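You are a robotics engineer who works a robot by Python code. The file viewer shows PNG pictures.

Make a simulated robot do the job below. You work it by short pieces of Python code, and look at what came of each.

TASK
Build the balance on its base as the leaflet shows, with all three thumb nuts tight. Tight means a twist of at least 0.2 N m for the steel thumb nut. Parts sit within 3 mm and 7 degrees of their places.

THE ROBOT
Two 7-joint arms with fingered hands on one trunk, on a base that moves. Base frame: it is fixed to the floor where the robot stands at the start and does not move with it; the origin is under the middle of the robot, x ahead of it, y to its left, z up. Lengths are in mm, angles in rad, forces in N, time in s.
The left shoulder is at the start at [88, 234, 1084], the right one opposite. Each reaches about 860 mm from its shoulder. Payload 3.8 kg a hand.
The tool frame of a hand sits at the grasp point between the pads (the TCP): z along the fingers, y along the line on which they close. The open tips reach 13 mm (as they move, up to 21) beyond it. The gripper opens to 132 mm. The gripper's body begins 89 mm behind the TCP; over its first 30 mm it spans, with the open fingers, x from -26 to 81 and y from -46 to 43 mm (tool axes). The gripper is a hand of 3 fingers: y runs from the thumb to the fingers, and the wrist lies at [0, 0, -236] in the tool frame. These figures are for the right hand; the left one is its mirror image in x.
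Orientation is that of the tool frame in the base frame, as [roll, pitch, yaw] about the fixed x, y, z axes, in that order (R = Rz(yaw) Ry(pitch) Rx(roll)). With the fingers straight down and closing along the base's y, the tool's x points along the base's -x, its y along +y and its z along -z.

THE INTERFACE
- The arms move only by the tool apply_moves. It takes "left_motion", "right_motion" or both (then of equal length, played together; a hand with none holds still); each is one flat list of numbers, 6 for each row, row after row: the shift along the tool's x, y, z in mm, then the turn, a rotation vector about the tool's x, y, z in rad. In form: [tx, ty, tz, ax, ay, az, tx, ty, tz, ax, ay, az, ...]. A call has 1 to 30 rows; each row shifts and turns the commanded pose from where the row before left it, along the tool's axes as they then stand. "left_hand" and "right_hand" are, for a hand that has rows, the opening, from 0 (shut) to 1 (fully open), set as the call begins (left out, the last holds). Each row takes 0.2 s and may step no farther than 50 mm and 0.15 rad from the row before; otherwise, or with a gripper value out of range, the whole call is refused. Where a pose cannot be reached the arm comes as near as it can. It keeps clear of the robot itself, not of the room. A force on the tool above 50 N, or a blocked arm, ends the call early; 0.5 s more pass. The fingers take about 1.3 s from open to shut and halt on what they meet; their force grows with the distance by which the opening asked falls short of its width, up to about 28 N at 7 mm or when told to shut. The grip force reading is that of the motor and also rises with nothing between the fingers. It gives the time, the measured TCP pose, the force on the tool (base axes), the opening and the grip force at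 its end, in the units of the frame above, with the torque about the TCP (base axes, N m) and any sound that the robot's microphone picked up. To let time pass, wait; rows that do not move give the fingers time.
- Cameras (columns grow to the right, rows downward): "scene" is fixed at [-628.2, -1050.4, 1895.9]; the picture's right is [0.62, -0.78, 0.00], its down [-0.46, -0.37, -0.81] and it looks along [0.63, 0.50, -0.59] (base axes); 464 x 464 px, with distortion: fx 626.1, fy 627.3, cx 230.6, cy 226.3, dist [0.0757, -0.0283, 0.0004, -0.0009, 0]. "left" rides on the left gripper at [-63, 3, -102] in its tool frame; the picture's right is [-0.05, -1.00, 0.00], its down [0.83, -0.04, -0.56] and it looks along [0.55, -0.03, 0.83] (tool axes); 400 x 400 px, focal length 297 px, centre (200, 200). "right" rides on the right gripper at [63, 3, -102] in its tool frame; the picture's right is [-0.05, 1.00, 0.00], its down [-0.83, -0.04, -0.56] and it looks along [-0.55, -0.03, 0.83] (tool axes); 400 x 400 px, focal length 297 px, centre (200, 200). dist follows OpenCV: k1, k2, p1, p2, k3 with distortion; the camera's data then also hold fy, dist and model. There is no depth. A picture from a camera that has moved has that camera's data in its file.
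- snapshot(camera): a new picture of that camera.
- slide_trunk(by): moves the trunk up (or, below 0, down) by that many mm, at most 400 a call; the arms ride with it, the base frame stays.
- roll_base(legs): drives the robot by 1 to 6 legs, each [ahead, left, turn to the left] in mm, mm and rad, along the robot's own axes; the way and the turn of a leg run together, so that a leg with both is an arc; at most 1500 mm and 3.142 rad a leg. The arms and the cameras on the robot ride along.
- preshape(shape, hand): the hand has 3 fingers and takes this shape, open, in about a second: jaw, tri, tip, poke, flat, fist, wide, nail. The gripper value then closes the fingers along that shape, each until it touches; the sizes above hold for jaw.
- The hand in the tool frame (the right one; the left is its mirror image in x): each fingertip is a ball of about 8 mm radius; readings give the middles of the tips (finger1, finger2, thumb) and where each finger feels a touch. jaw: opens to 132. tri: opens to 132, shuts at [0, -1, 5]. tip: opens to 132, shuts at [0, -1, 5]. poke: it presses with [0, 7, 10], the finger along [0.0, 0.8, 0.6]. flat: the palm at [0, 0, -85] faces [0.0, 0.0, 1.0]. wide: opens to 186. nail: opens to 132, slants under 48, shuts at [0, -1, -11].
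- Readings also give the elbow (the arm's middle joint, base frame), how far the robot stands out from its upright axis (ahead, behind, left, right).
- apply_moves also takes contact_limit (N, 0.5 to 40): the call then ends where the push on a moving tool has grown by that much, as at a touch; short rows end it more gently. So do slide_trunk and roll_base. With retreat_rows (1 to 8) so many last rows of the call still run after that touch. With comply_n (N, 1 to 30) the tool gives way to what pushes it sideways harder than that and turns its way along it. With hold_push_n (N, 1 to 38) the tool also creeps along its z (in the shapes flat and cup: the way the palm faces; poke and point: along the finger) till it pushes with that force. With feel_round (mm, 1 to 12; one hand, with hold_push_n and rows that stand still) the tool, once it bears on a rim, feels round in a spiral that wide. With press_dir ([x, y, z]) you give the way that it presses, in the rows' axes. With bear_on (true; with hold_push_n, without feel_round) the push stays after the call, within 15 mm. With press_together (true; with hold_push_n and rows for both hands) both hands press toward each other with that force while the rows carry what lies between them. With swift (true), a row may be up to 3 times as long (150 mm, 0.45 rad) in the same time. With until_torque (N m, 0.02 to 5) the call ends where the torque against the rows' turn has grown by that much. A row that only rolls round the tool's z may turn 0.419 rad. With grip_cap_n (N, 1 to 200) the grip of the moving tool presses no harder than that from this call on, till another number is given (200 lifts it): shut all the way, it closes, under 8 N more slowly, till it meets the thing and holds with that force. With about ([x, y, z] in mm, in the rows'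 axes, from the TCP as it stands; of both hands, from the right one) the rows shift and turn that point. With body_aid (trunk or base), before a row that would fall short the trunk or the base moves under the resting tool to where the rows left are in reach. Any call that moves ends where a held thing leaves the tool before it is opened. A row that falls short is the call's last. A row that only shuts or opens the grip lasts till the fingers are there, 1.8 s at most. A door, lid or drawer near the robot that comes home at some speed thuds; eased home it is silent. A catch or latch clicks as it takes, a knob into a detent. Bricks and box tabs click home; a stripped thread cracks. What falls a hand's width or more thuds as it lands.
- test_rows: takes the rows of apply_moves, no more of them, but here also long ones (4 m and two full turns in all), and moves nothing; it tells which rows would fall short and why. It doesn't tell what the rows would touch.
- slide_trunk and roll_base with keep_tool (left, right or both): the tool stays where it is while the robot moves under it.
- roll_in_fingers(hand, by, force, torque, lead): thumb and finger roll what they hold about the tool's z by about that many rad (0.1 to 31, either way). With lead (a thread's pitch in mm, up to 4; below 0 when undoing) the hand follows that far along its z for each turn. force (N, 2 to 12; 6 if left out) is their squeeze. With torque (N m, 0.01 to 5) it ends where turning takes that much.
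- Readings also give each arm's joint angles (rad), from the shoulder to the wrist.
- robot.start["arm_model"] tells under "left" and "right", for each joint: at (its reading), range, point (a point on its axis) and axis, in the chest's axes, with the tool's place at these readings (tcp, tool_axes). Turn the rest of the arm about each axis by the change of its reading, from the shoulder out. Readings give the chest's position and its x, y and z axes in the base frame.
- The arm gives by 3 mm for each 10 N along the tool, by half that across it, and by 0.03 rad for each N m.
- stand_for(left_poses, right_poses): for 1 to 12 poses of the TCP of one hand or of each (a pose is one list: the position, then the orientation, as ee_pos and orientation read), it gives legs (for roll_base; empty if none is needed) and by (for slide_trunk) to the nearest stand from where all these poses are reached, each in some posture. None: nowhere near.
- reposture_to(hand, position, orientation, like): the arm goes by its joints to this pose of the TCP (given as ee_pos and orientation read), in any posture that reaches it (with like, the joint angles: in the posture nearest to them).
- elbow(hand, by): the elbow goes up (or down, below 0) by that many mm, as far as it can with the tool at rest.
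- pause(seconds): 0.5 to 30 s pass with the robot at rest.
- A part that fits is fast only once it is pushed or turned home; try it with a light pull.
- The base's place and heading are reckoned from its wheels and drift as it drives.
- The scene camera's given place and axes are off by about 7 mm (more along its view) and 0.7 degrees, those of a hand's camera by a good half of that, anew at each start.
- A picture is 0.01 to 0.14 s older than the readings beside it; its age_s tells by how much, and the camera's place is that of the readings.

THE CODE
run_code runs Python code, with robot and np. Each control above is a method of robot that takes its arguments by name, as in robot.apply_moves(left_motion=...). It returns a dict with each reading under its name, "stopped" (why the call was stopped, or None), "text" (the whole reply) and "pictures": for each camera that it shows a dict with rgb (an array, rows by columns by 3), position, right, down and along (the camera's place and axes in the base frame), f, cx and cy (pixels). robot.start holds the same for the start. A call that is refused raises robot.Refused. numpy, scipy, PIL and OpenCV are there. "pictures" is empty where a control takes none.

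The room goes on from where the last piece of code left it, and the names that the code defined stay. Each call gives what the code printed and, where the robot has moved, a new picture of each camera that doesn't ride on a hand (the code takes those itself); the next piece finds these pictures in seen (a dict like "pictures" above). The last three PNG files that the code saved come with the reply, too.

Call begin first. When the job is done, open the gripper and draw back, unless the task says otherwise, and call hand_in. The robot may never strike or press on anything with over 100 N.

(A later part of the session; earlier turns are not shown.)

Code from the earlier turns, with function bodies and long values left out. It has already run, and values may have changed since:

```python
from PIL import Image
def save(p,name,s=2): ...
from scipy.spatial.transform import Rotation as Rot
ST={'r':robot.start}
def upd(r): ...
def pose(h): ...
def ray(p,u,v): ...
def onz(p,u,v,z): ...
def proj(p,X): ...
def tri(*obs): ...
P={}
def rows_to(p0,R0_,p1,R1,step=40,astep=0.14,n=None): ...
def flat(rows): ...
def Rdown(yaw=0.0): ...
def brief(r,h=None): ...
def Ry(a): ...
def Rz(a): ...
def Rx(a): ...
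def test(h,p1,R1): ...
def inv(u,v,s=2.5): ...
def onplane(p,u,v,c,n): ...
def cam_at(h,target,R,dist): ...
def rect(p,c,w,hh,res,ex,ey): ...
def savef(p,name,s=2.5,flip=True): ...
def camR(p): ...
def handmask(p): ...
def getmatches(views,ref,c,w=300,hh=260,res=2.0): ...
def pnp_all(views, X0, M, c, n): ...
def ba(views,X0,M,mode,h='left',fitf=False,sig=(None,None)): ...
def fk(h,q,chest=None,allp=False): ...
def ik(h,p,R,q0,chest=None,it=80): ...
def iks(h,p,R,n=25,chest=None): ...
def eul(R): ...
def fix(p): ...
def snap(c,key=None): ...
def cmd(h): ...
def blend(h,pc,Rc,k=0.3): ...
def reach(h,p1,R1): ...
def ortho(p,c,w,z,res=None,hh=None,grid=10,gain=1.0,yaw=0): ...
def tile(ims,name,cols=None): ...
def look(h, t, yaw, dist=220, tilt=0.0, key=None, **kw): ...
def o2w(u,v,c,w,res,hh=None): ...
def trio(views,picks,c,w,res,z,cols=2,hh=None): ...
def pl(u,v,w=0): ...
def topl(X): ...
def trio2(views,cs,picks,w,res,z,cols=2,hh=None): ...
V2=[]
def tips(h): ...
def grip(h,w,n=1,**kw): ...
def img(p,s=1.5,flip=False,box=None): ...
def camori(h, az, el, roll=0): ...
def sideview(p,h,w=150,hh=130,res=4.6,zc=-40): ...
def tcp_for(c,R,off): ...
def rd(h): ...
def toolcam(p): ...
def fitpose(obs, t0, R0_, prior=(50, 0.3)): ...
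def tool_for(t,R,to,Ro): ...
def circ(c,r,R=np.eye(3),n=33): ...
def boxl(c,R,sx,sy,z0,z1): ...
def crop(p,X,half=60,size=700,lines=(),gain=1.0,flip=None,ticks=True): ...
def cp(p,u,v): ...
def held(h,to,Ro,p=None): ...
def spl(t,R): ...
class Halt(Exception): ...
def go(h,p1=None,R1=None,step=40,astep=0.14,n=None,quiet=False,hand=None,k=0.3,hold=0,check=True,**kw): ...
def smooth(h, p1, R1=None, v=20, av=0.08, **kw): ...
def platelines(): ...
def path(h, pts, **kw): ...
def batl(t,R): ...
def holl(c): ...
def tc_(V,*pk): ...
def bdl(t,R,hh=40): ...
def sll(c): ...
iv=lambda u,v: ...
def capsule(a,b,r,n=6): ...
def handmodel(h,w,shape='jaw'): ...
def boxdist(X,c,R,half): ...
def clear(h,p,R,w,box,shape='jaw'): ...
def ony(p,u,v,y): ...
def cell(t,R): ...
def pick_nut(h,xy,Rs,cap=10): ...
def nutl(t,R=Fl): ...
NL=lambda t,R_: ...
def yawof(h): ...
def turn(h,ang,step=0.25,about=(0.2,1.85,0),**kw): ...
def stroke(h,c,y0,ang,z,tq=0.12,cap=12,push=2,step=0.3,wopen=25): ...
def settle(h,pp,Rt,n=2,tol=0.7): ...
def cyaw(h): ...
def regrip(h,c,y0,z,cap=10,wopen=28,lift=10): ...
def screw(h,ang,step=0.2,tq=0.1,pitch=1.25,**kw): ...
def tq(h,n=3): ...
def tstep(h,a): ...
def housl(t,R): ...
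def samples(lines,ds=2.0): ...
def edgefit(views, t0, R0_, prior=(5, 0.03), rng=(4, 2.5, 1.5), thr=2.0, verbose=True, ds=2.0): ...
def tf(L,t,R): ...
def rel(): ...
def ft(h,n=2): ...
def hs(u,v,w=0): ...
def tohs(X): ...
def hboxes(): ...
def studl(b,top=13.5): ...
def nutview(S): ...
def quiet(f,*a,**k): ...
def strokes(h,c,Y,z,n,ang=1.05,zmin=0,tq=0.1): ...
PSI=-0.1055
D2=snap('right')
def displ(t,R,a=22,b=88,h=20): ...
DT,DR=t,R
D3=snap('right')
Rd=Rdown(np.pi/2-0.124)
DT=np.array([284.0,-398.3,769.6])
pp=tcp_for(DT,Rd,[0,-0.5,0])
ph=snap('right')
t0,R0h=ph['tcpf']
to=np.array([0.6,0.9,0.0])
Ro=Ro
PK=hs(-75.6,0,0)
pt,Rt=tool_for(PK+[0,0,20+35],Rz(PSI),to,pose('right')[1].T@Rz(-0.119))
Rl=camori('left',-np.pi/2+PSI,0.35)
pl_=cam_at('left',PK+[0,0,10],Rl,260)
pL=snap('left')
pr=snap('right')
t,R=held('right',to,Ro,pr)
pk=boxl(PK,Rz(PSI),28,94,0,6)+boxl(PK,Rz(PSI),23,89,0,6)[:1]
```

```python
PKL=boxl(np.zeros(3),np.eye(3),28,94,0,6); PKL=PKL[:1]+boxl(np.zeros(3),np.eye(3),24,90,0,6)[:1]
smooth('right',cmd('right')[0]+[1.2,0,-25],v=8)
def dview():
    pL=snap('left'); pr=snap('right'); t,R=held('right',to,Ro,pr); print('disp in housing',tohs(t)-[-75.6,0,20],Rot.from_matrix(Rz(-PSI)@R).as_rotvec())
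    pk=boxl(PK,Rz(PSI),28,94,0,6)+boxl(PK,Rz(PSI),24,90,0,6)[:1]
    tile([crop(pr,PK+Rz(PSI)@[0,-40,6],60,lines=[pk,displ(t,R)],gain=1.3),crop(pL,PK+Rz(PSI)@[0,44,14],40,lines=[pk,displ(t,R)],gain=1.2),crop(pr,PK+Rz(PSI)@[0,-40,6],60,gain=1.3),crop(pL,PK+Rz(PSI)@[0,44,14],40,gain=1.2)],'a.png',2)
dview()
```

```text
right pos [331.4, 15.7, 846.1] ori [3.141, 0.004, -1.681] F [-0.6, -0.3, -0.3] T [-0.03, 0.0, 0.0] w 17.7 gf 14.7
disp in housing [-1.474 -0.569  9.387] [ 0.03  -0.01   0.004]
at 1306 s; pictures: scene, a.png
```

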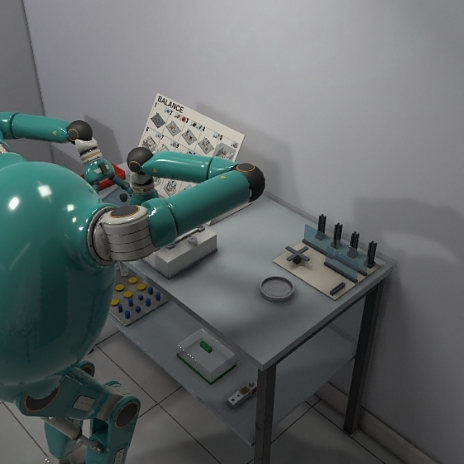

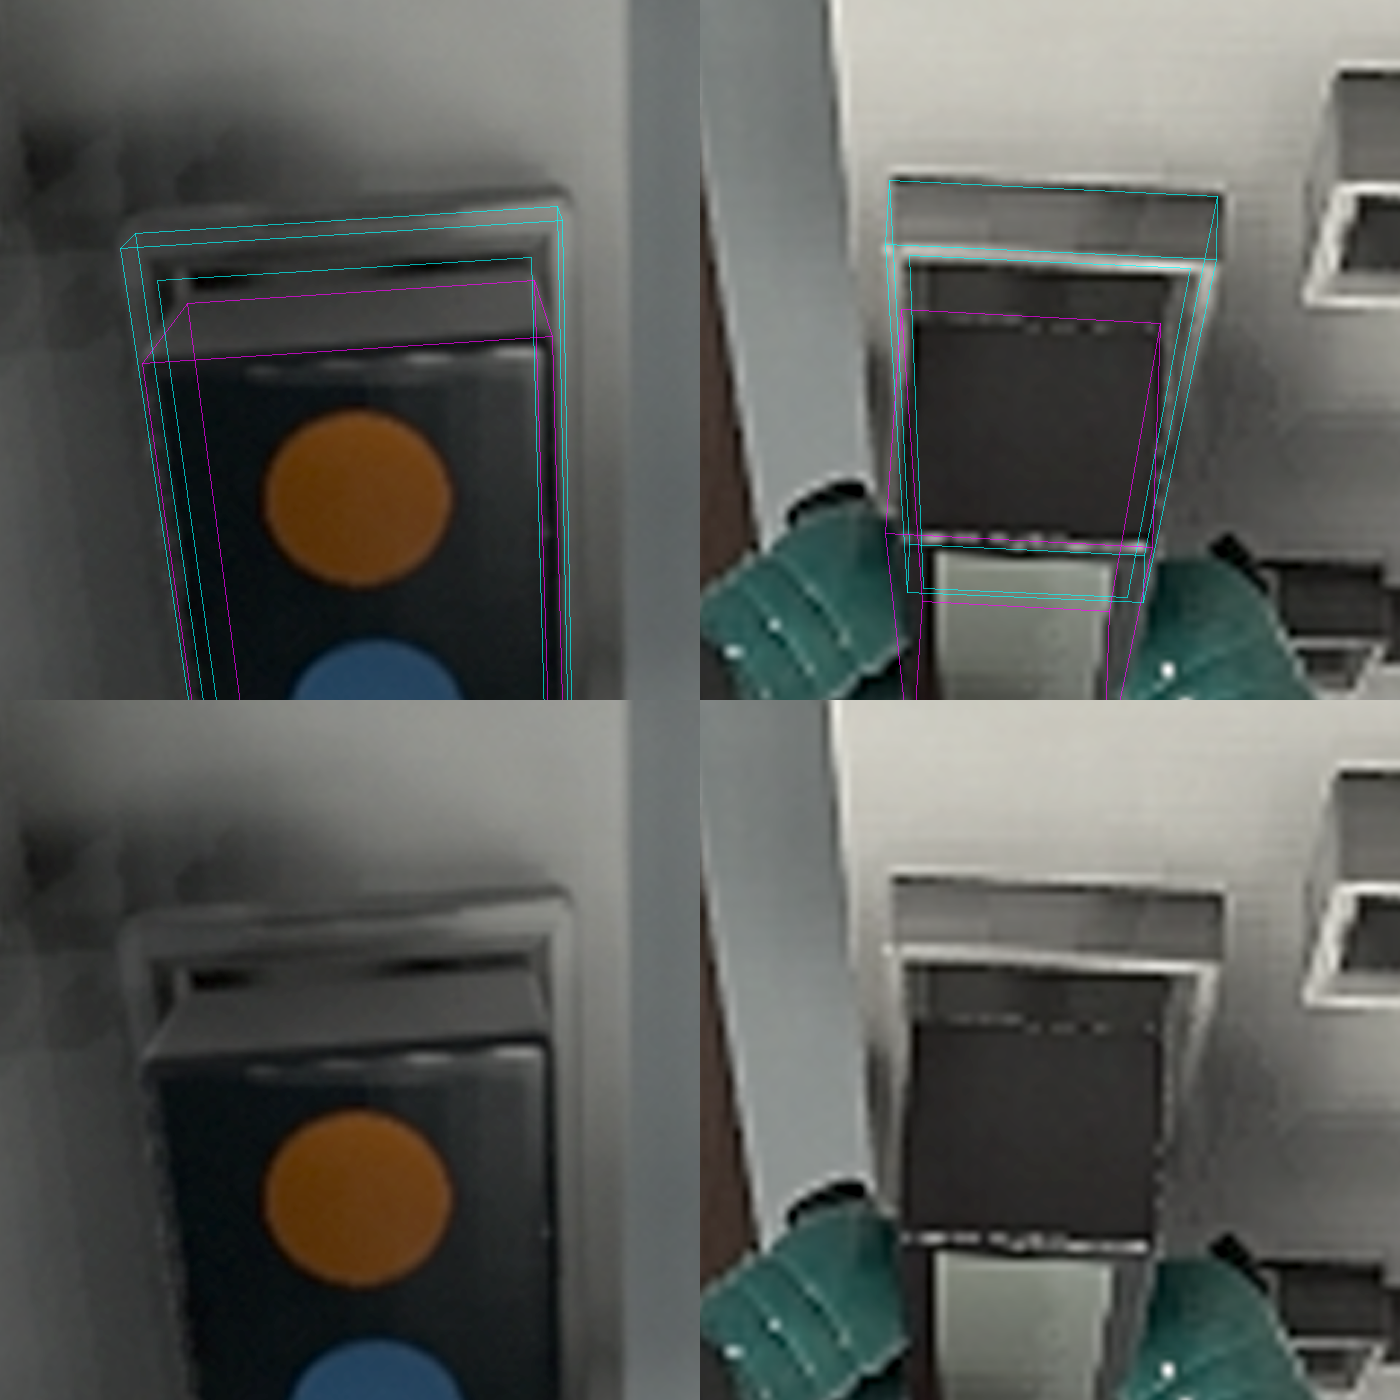

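```python
go('right',cmd('right')[0]+Rz(PSI)@[1.1,-0.5,0],k=0,quiet=True,hold=1)
r=go('right',cmd('right')[0]+[0,0,-13],step=1.5,contact_limit=3,k=0); rd('right')
dview()
```

```text
right pos [332.1, 15.2, 837.7] ori [3.141, 0.003, -1.681] F [0.2, 0.9, 1.4] T [-0.04, 0.0, -0.04] w 17.6 gf 15.0
STOPPED: stopped in row 8 (right hand): the force on the tool changed by as much as was asked; the commanded pose now lies on the row's line, as far along as the tool got
tips [[12.3, 17.3, 5.5], [-11.9, 17.4, 5.2], [0.8, -15.8, 3.7]] touch [[12.0, 11.3, 4.5], [-12.2, 12.2, 5.5], [0.0, -10.8, 3.8]] w 17.6 gf 15.0 F [0.2, 0.9, 1.4] T [-0.04, 0.0, -0.04] pos [332.1, 15.2, 837.7]
  > stopped in row 8 (right hand): the force on the tool changed by as much as was asked; the commanded pose now lies on the row's line, as far along as the tool got
disp in housing [ 0.343 -0.016  1.929] [ 0.029 -0.011  0.005]
at 1308 s; pictures: scene, a.png
```

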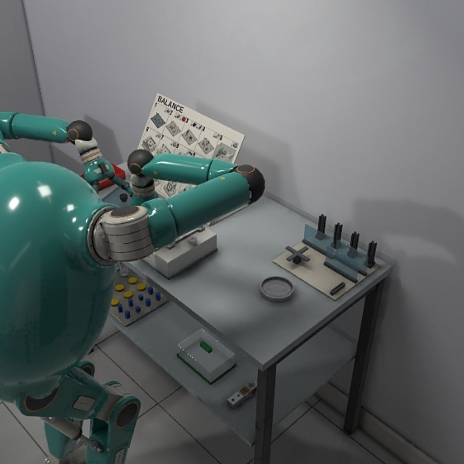

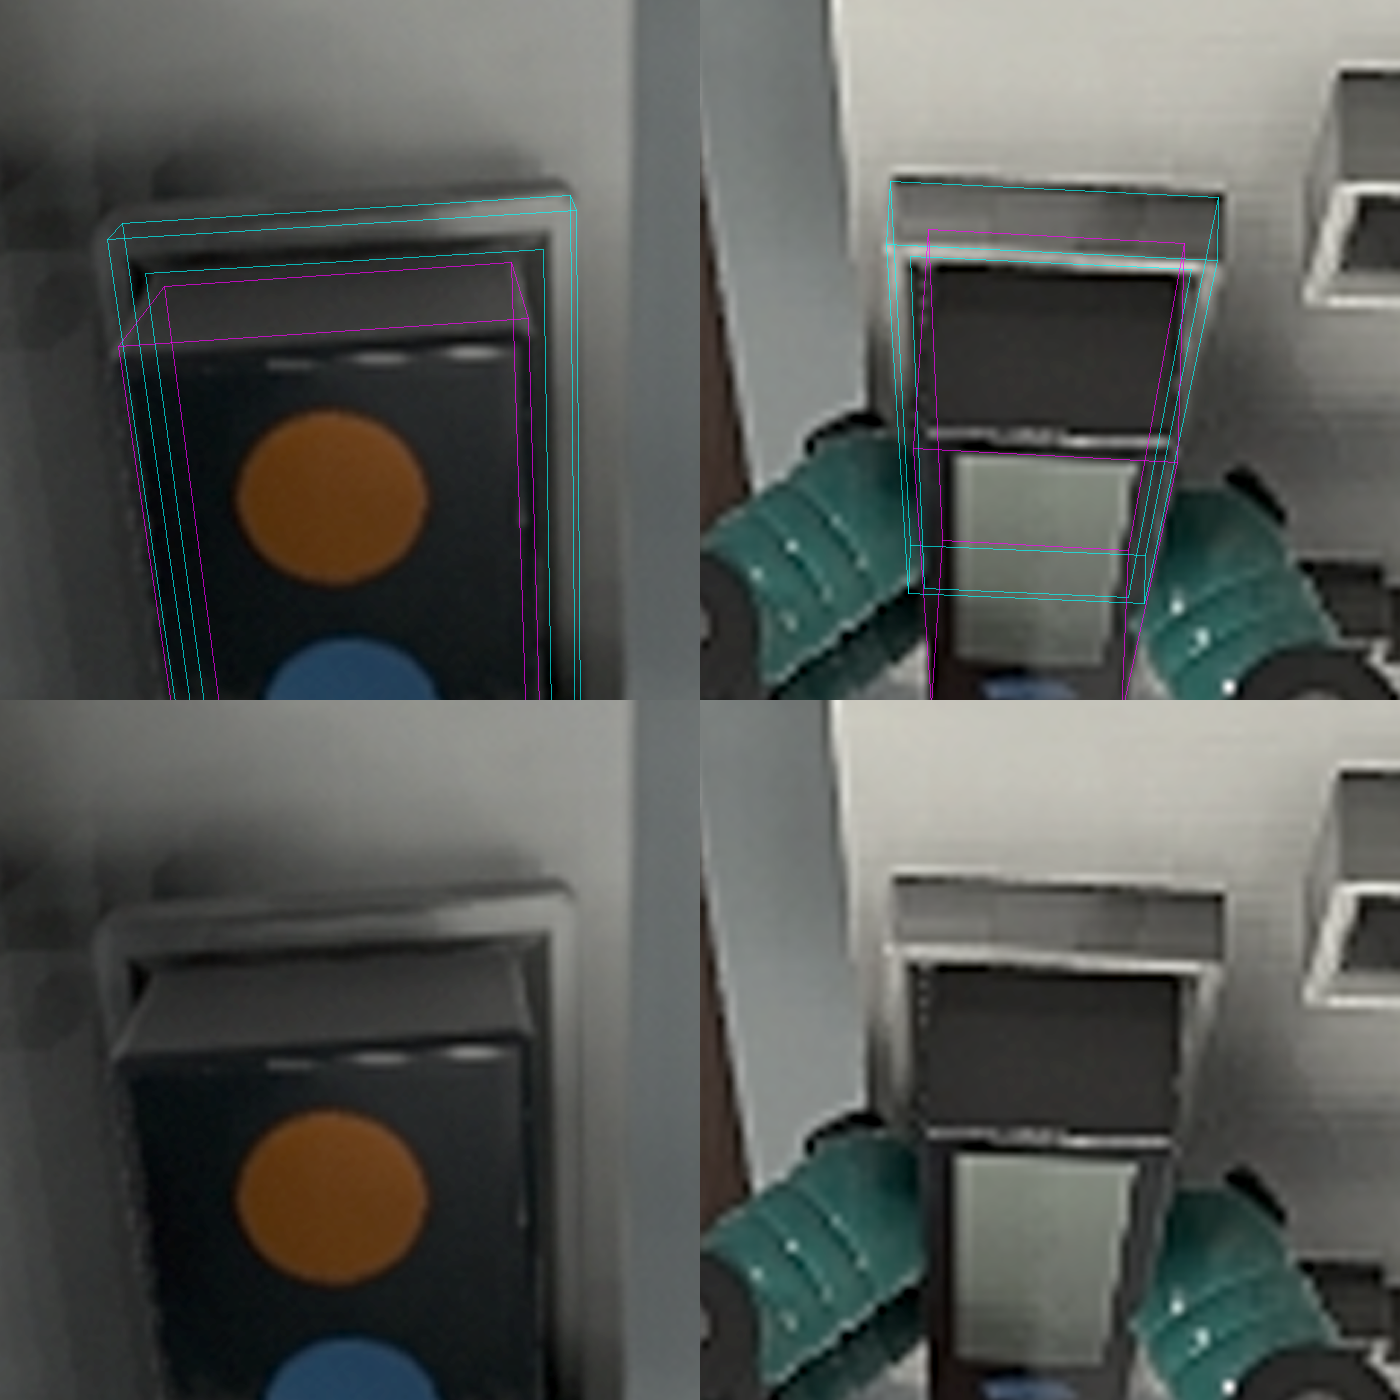

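```python
for i in range(4):
    r=go('right',cmd('right')[0]+[0,0,-1.0],step=0.5,hold=2,k=0,quiet=True); F,T=ft('right',1)
    if F[2]>7: break
dview()
```

```text
F [-1.3  3.4  2.1] T [-0.07  0.02 -0.02] pos [332.2, 15.0, 837.5] ori [3.141, 0.004, -1.681]
F [-2.2  2.5  2.9] T [-0.02  0.05 -0.04] pos [332.7, 15.7, 836.8] ori [3.141, 0.004, -1.681]
F [-1.1  3.3  5.7] T [-0.05  0.05 -0.04] pos [332.7, 15.8, 836.5] ori [3.141, 0.004, -1.681]
F [0.6 3.7 5.1] T [-0.09  0.07 -0.03] pos [332.5, 15.7, 836.5] ori [3.14, 0.007, -1.681]
disp in housing [-0.001 -0.229  0.235] [ 0.031 -0.01   0.004]
at 1314 s; pictures: scene, a.png
```

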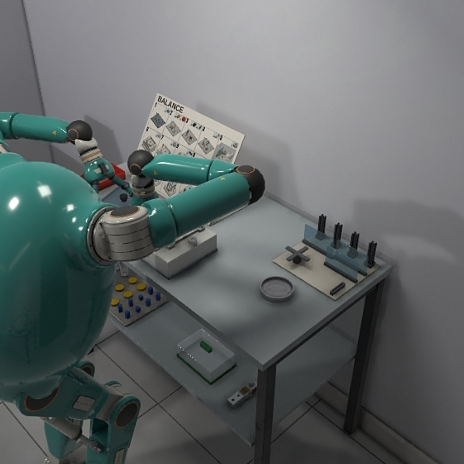

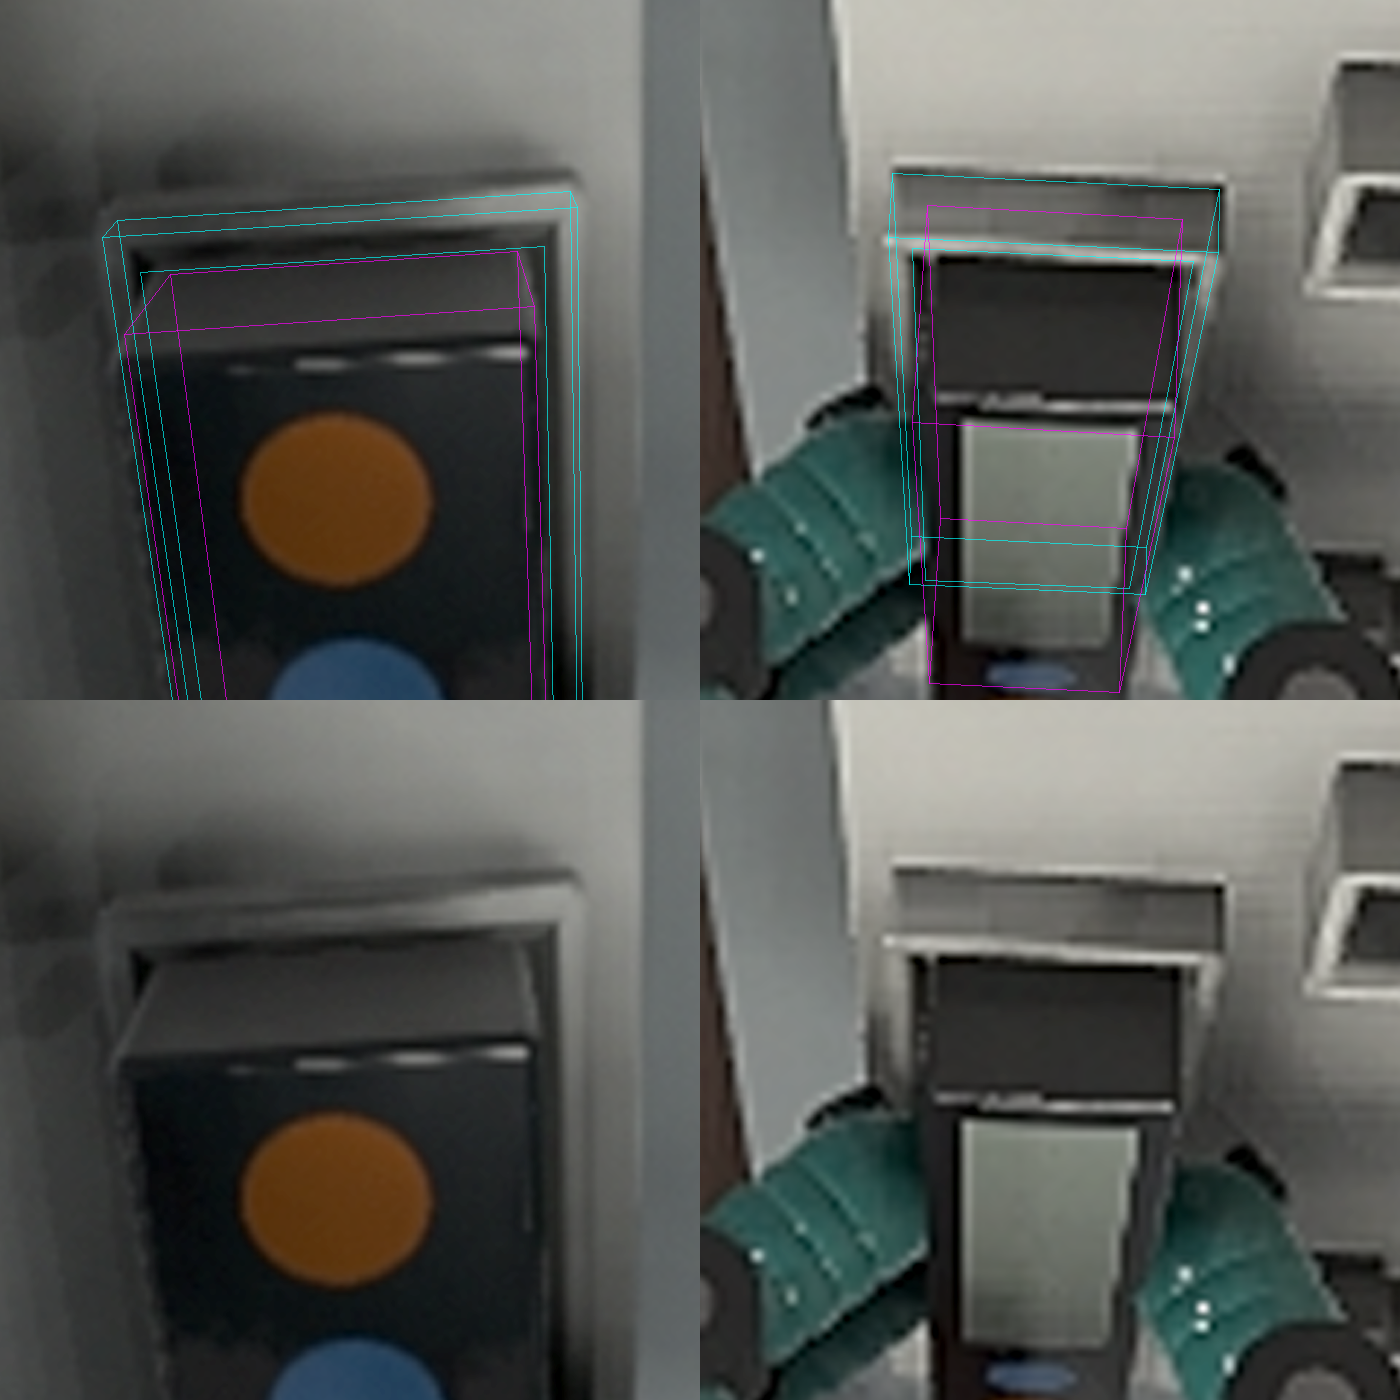

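```python
go('right',cmd('right')[0]+[0,0.8,0],k=0,quiet=True,hold=1)
grip('right',0,n=2,grip_cap_n=25); ft('right',1)
for i in range(4):
    r=go('right',cmd('right')[0]+[0,0,-1.0],step=0.5,hold=2,k=0,quiet=True); F,T=ft('right',1)
    if F[2]>14: break
pL1=snap('left')
for i in range(5):
    r=go('right',cmd('right')[0]+[0,0,2.0],step=1,hold=2,k=0,quiet=True); F,T=ft('right',1)
    if F[2]<-2 or pose('right')[0][2]>838.2: break
pL2=snap('left'); uv=proj(pL1,PK+Rz(PSI)@[0,44,14]).round()
tile([crop(pL1,uv,40),crop(pL2,uv,40)],'a.png')
```

```text
F [0.4 1.1 2.9] T [-0.02  0.07  0.  ] pos [330.9, 15.6, 834.6] ori [3.138, 0.006, -1.679]
F [-1.   0.3  3. ] T [-0.03  0.11 -0.01] pos [330.9, 15.6, 834.6] ori [3.138, 0.006, -1.679]
F [-2.2 -0.5  5.2] T [-0.02  0.14 -0.03] pos [330.9, 15.7, 834.4] ori [3.137, 0.005, -1.679]
F [-1.7 -2.   7.4] T [-0.05  0.15 -0.02] pos [331.9, 16.0, 835.5] ori [3.137, 0.005, -1.679]
F [-2.3 -0.2 10.8] T [-0.03  0.21  0.  ] pos [332.0, 16.0, 835.4] ori [3.135, 0.005, -1.681]
F [-1.  -1.3  6.1] T [-0.02  0.11  0.01] pos [331.9, 16.0, 835.5] ori [3.139, 0.004, -1.68]
F [-1.8 -0.9  1. ] T [-0.03  0.07  0.02] pos [333.4, 16.2, 834.5] ori [3.14, 0.006, -1.68]
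F [-1.2  1.1 -1.3] T [0.   0.03 0.05] pos [332.5, 14.9, 836.3] ori [3.14, 0.007, -1.681]
F [-0.6  0.1 -0.8] T [-0.02 -0.02  0.02] pos [333.7, 15.3, 837.9] ori [3.141, 0.005, -1.68]
F [0.3 0.3 0.3] T [0.   0.02 0.  ] pos [333.1, 15.6, 839.6] ori [3.141, 0.005, -1.68]
at 1329 s; pictures: scene, a.png
```

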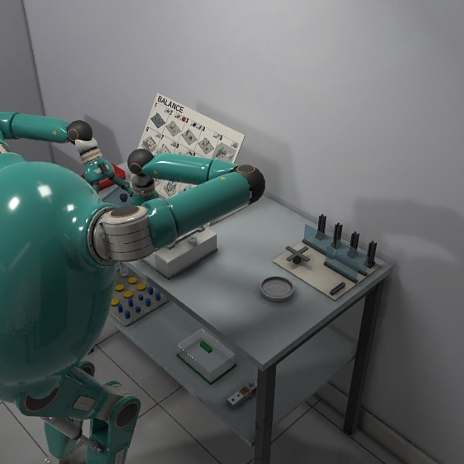

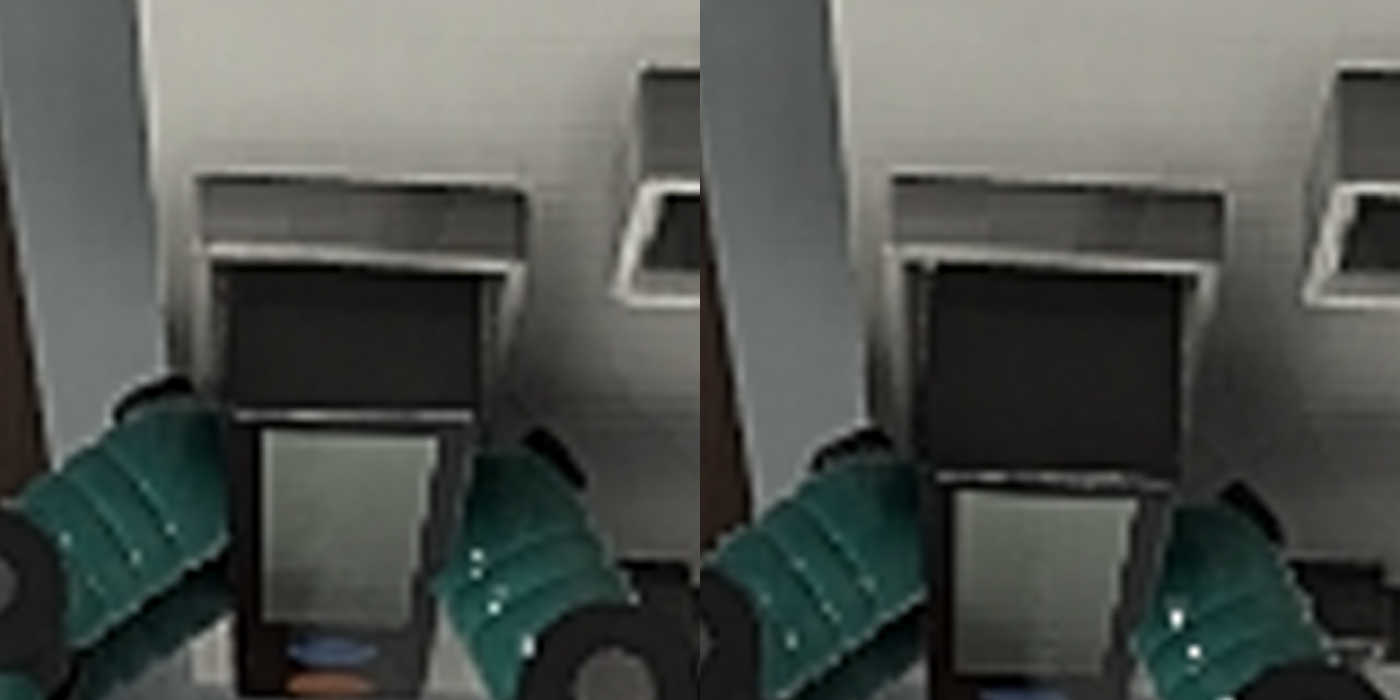

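```python
grip('right',0,n=2,grip_cap_n=10)
r=go('right',cmd('right')[0]+[-0.4,0,-6],step=1,contact_limit=2.5,k=0)
grip('right',34,n=2); rd('right')
go('right',cmd('right')[0]+[0,0,25],step=5,quiet=True)
smooth('right',cmd('right')[0]+[0,0,35])
pL=snap('left'); pr=snap('right')
t,R=PK+[0,0,20],Rz(PSI)
pk=boxl(PK,Rz(PSI),28,94,0,6)+boxl(PK,Rz(PSI),24,90,0,6)[:1]
tile([crop(pr,PK,110,lines=[pk,displ(t,R)],gain=1.3),crop(pL,PK+Rz(PSI)@[0,44,14],40,lines=[pk,displ(t,R)],gain=1.2)],'a.png',2)
import os; print(sorted(os.listdir('.'))); print(list(P.keys())); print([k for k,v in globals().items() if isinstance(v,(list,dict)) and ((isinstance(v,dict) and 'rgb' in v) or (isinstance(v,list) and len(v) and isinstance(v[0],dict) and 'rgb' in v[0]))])
```

```text
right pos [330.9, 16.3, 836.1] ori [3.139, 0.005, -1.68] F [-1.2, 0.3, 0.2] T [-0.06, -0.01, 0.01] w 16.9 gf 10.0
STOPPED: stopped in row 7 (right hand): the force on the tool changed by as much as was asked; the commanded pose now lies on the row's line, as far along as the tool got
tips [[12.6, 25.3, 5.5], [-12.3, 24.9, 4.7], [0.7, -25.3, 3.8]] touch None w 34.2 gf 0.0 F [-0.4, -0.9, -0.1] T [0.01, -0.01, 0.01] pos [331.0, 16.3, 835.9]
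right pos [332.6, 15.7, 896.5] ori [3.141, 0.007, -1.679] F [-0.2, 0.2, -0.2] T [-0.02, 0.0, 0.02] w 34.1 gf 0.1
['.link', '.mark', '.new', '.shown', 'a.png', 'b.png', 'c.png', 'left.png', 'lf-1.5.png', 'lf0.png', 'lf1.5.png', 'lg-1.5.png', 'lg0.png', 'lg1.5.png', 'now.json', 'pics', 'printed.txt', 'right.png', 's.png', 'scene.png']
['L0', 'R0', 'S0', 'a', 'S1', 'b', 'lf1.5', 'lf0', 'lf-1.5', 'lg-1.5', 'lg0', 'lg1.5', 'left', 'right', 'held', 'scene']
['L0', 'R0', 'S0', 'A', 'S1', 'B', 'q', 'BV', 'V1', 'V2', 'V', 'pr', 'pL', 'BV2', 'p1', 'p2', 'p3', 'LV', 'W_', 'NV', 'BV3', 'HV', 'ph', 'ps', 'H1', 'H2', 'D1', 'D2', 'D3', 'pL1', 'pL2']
at 1336 s; pictures: scene, a.png
```

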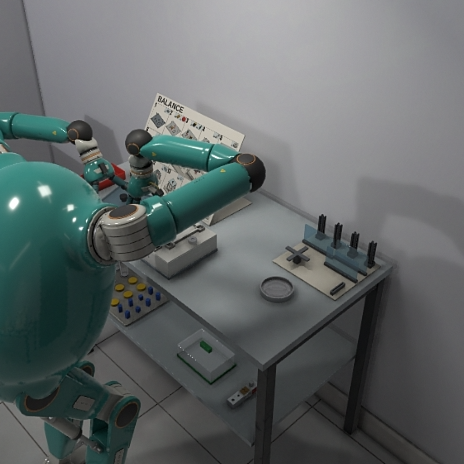

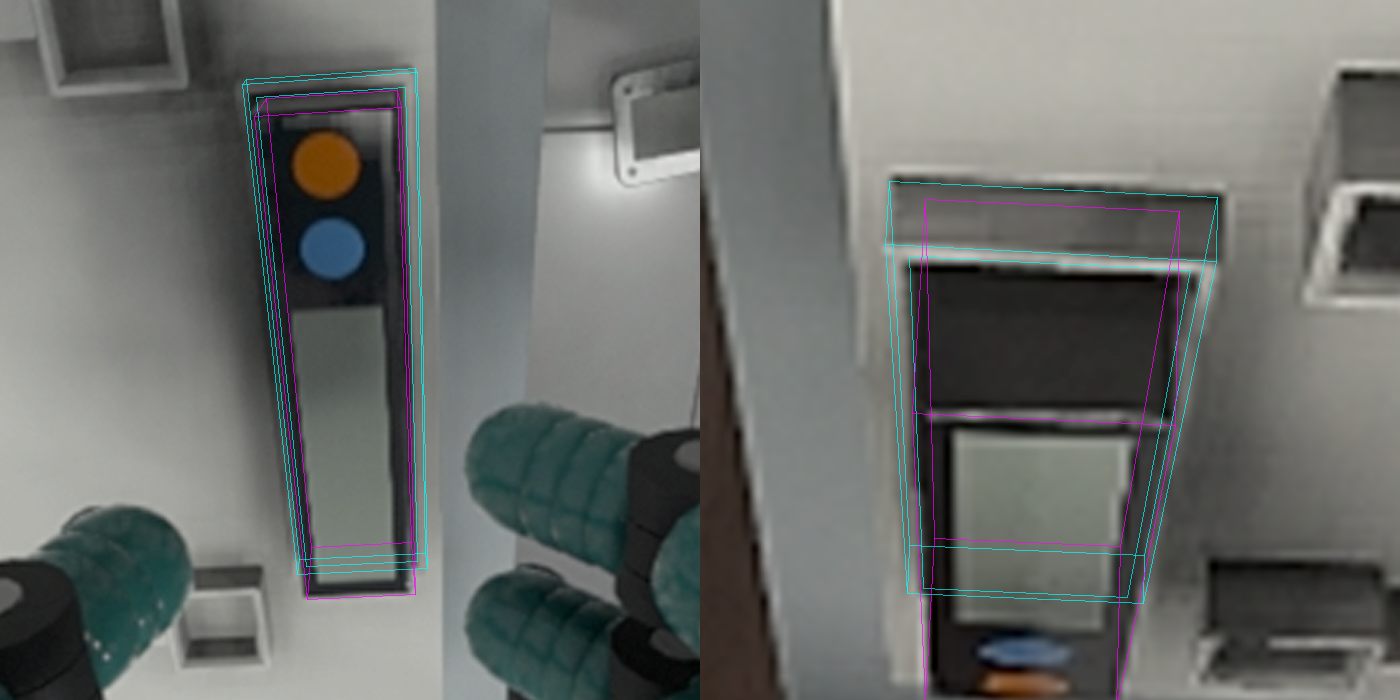

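```python
ims=[Image.open(f) for f in ['lg-1.5.png','lg0.png','lg1.5.png']]; print([i.size for i in ims])
ims[0].save('a.png'); ims[1].save('b.png')
tile([crop(v,[200,200],200,gain=1.3) for v in V2[:4]],'c.png',2)
```

```text
[(1330, 840), (1330, 840), (1330, 840)]
at 1336 s; pictures: a.png, b.png, c.png
```

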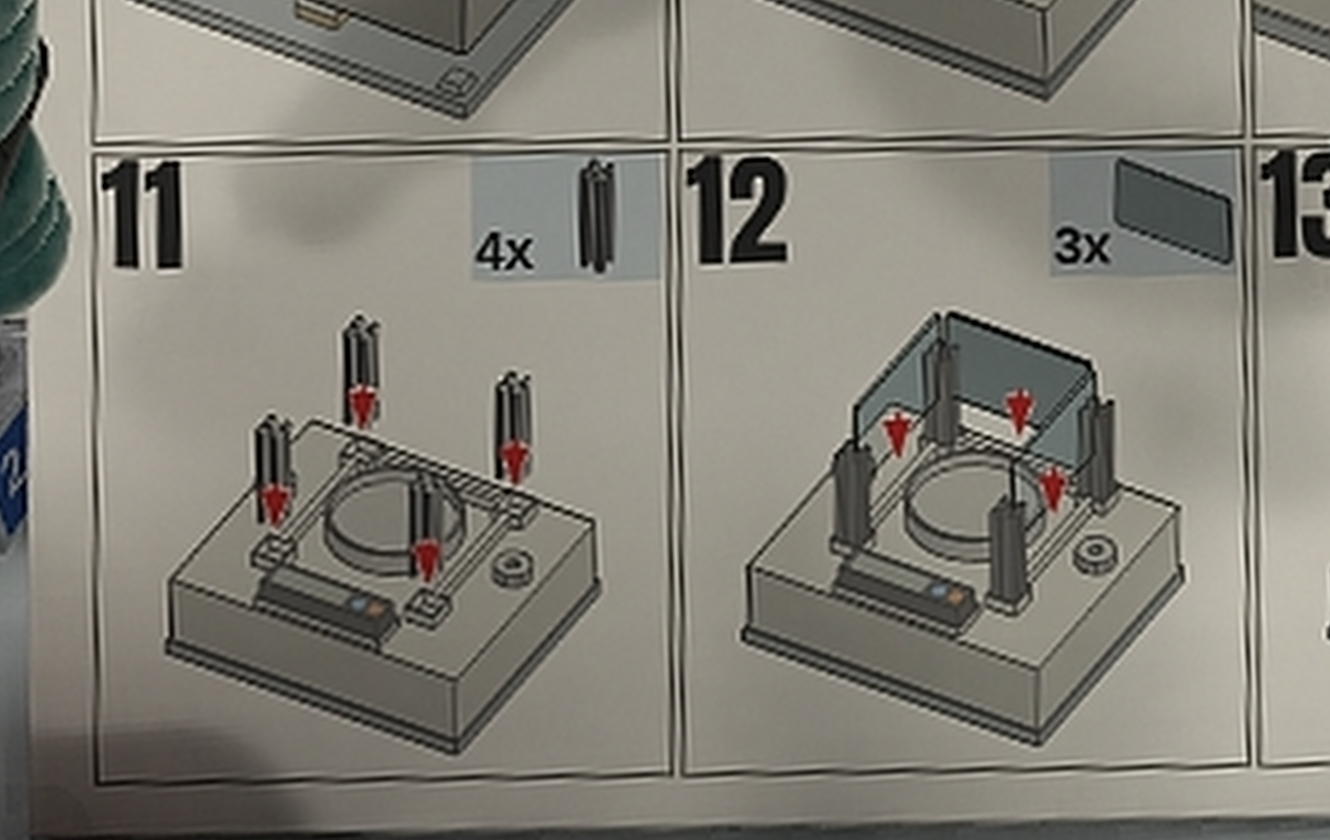

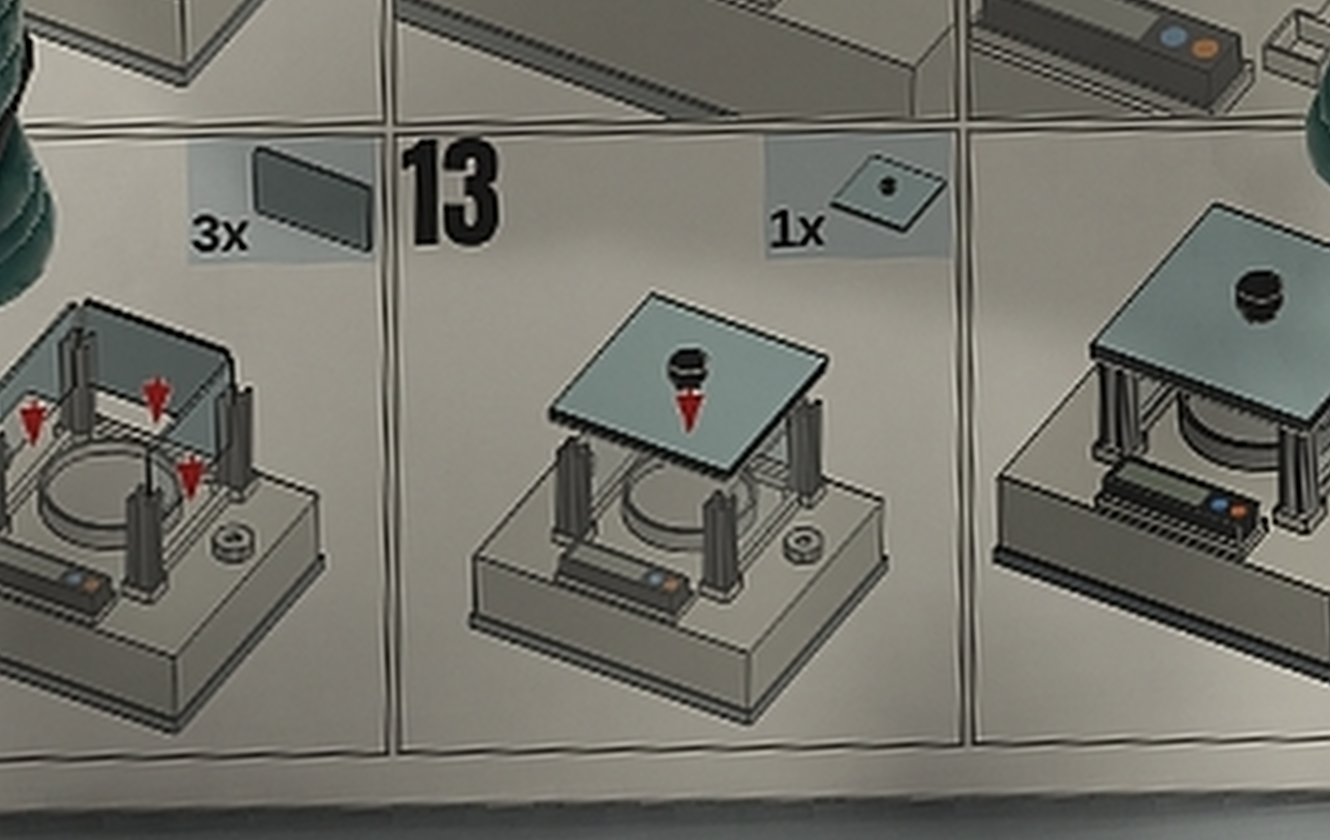

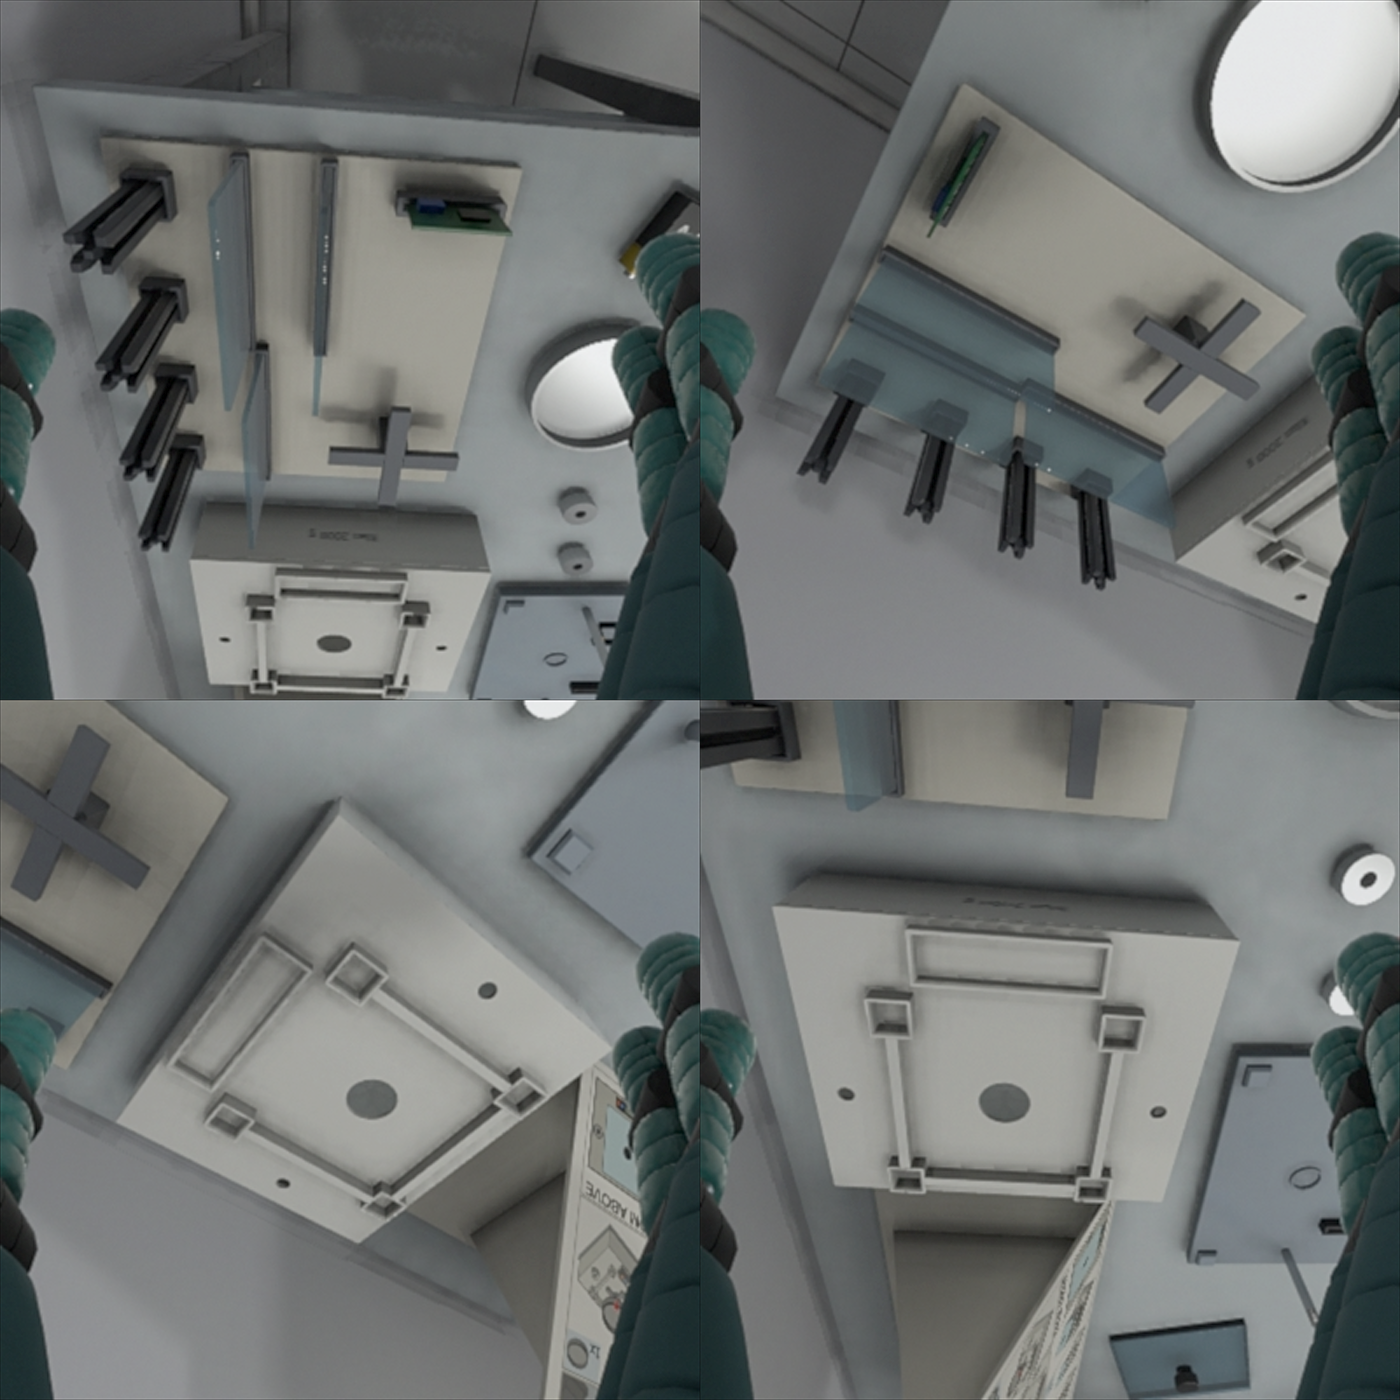

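```python
ims2=[Image.open(f) for f in ['lf-1.5.png','lf0.png','lf1.5.png']]; print([i.size for i in ims2])
ims2[2].save('a.png'); ims[2].save('b.png')
```

```text
[(1140, 1140), (1140, 1140), (1140, 1140)]
at 1336 s; pictures: a.png, b.png
```

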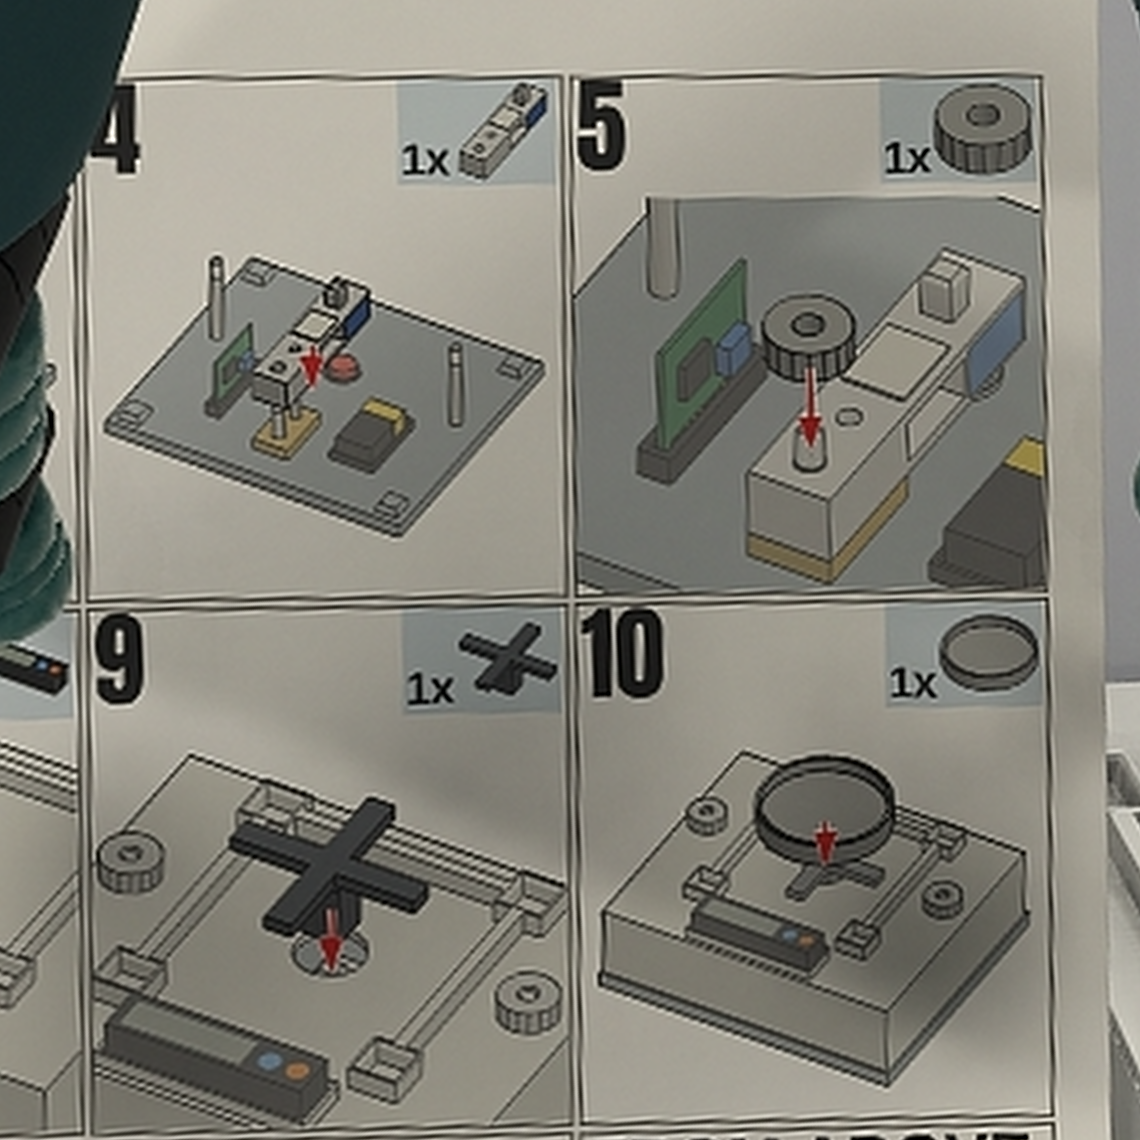

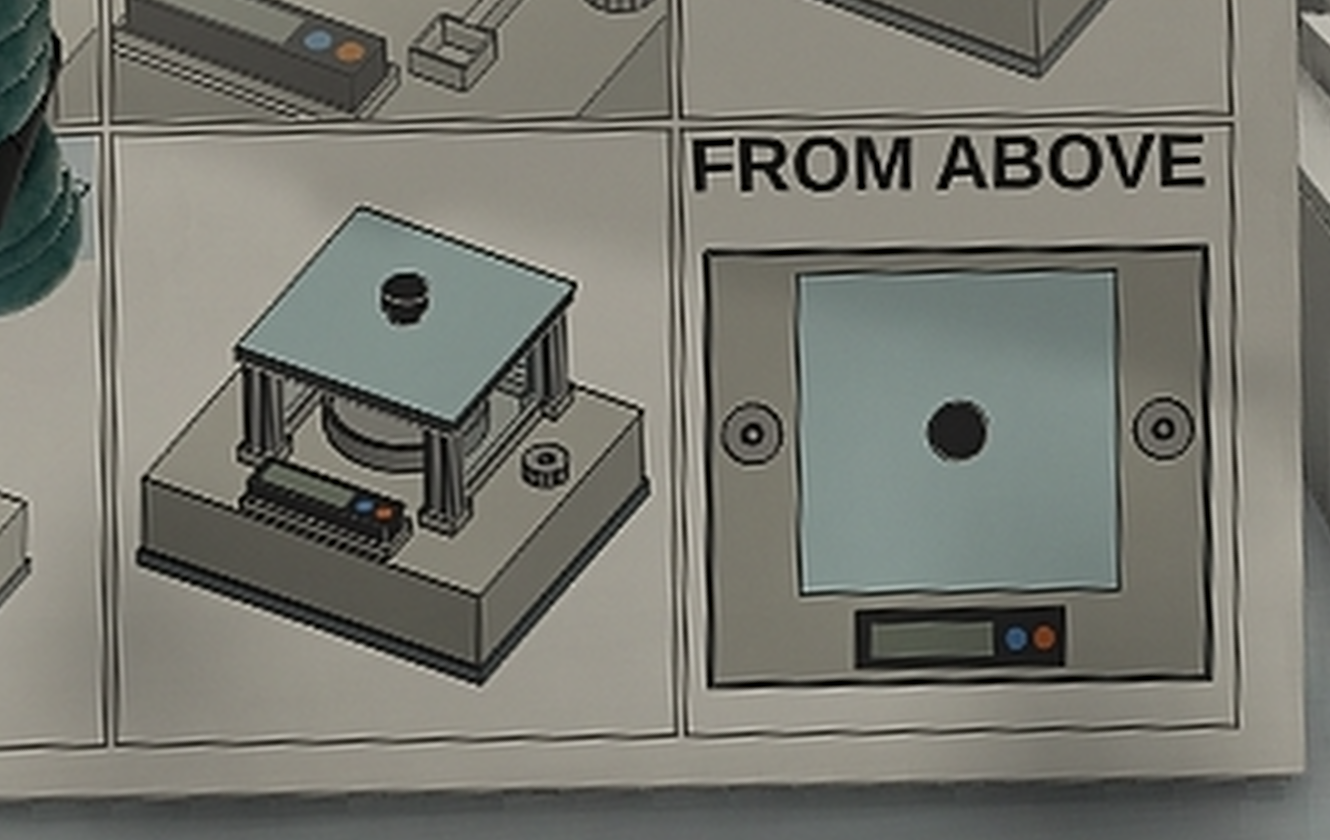

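```python
smooth('left',[399,236,900],camori('left',-np.pi/2+PSI,0.45))
PG=hs(15,0,-9)
GV=[]
GV.append(look('right',PG,np.pi/2-0.1,dist=190,tilt=0.35))
smooth('right',hs(15,0,110),Rdown(2.3),av=0.12)
GV.append(look('right',PG,np.pi-0.1,dist=190,tilt=0.35))
GV.append(look('right',PG,np.pi-0.1,dist=190,tilt=0.58))
def pegl(c,yaw): return boxl(c,Rz(yaw),10,10,-13,0)
tile([crop(v,PG,32,lines=[pegl(PG,PSI),[circ(hs(15,0,0),15)]],gain=1.3) for v in GV],'a.png',2)
```

```text
left pos [399.2, 234.6, 900.2] ori [3.141, -0.529, -1.673] F [-0.5, -0.5, 0.0] T [0.02, 0.0, 0.01] w 131.2 gf 0.0
right pos [421.8, 4.4, 926.0] ori [-3.141, -0.006, -0.842] F [0.7, -0.1, -0.4] T [0.01, -0.02, 0.02] w 34.1 gf 0.0
at 1345 s; pictures: scene, a.png
```

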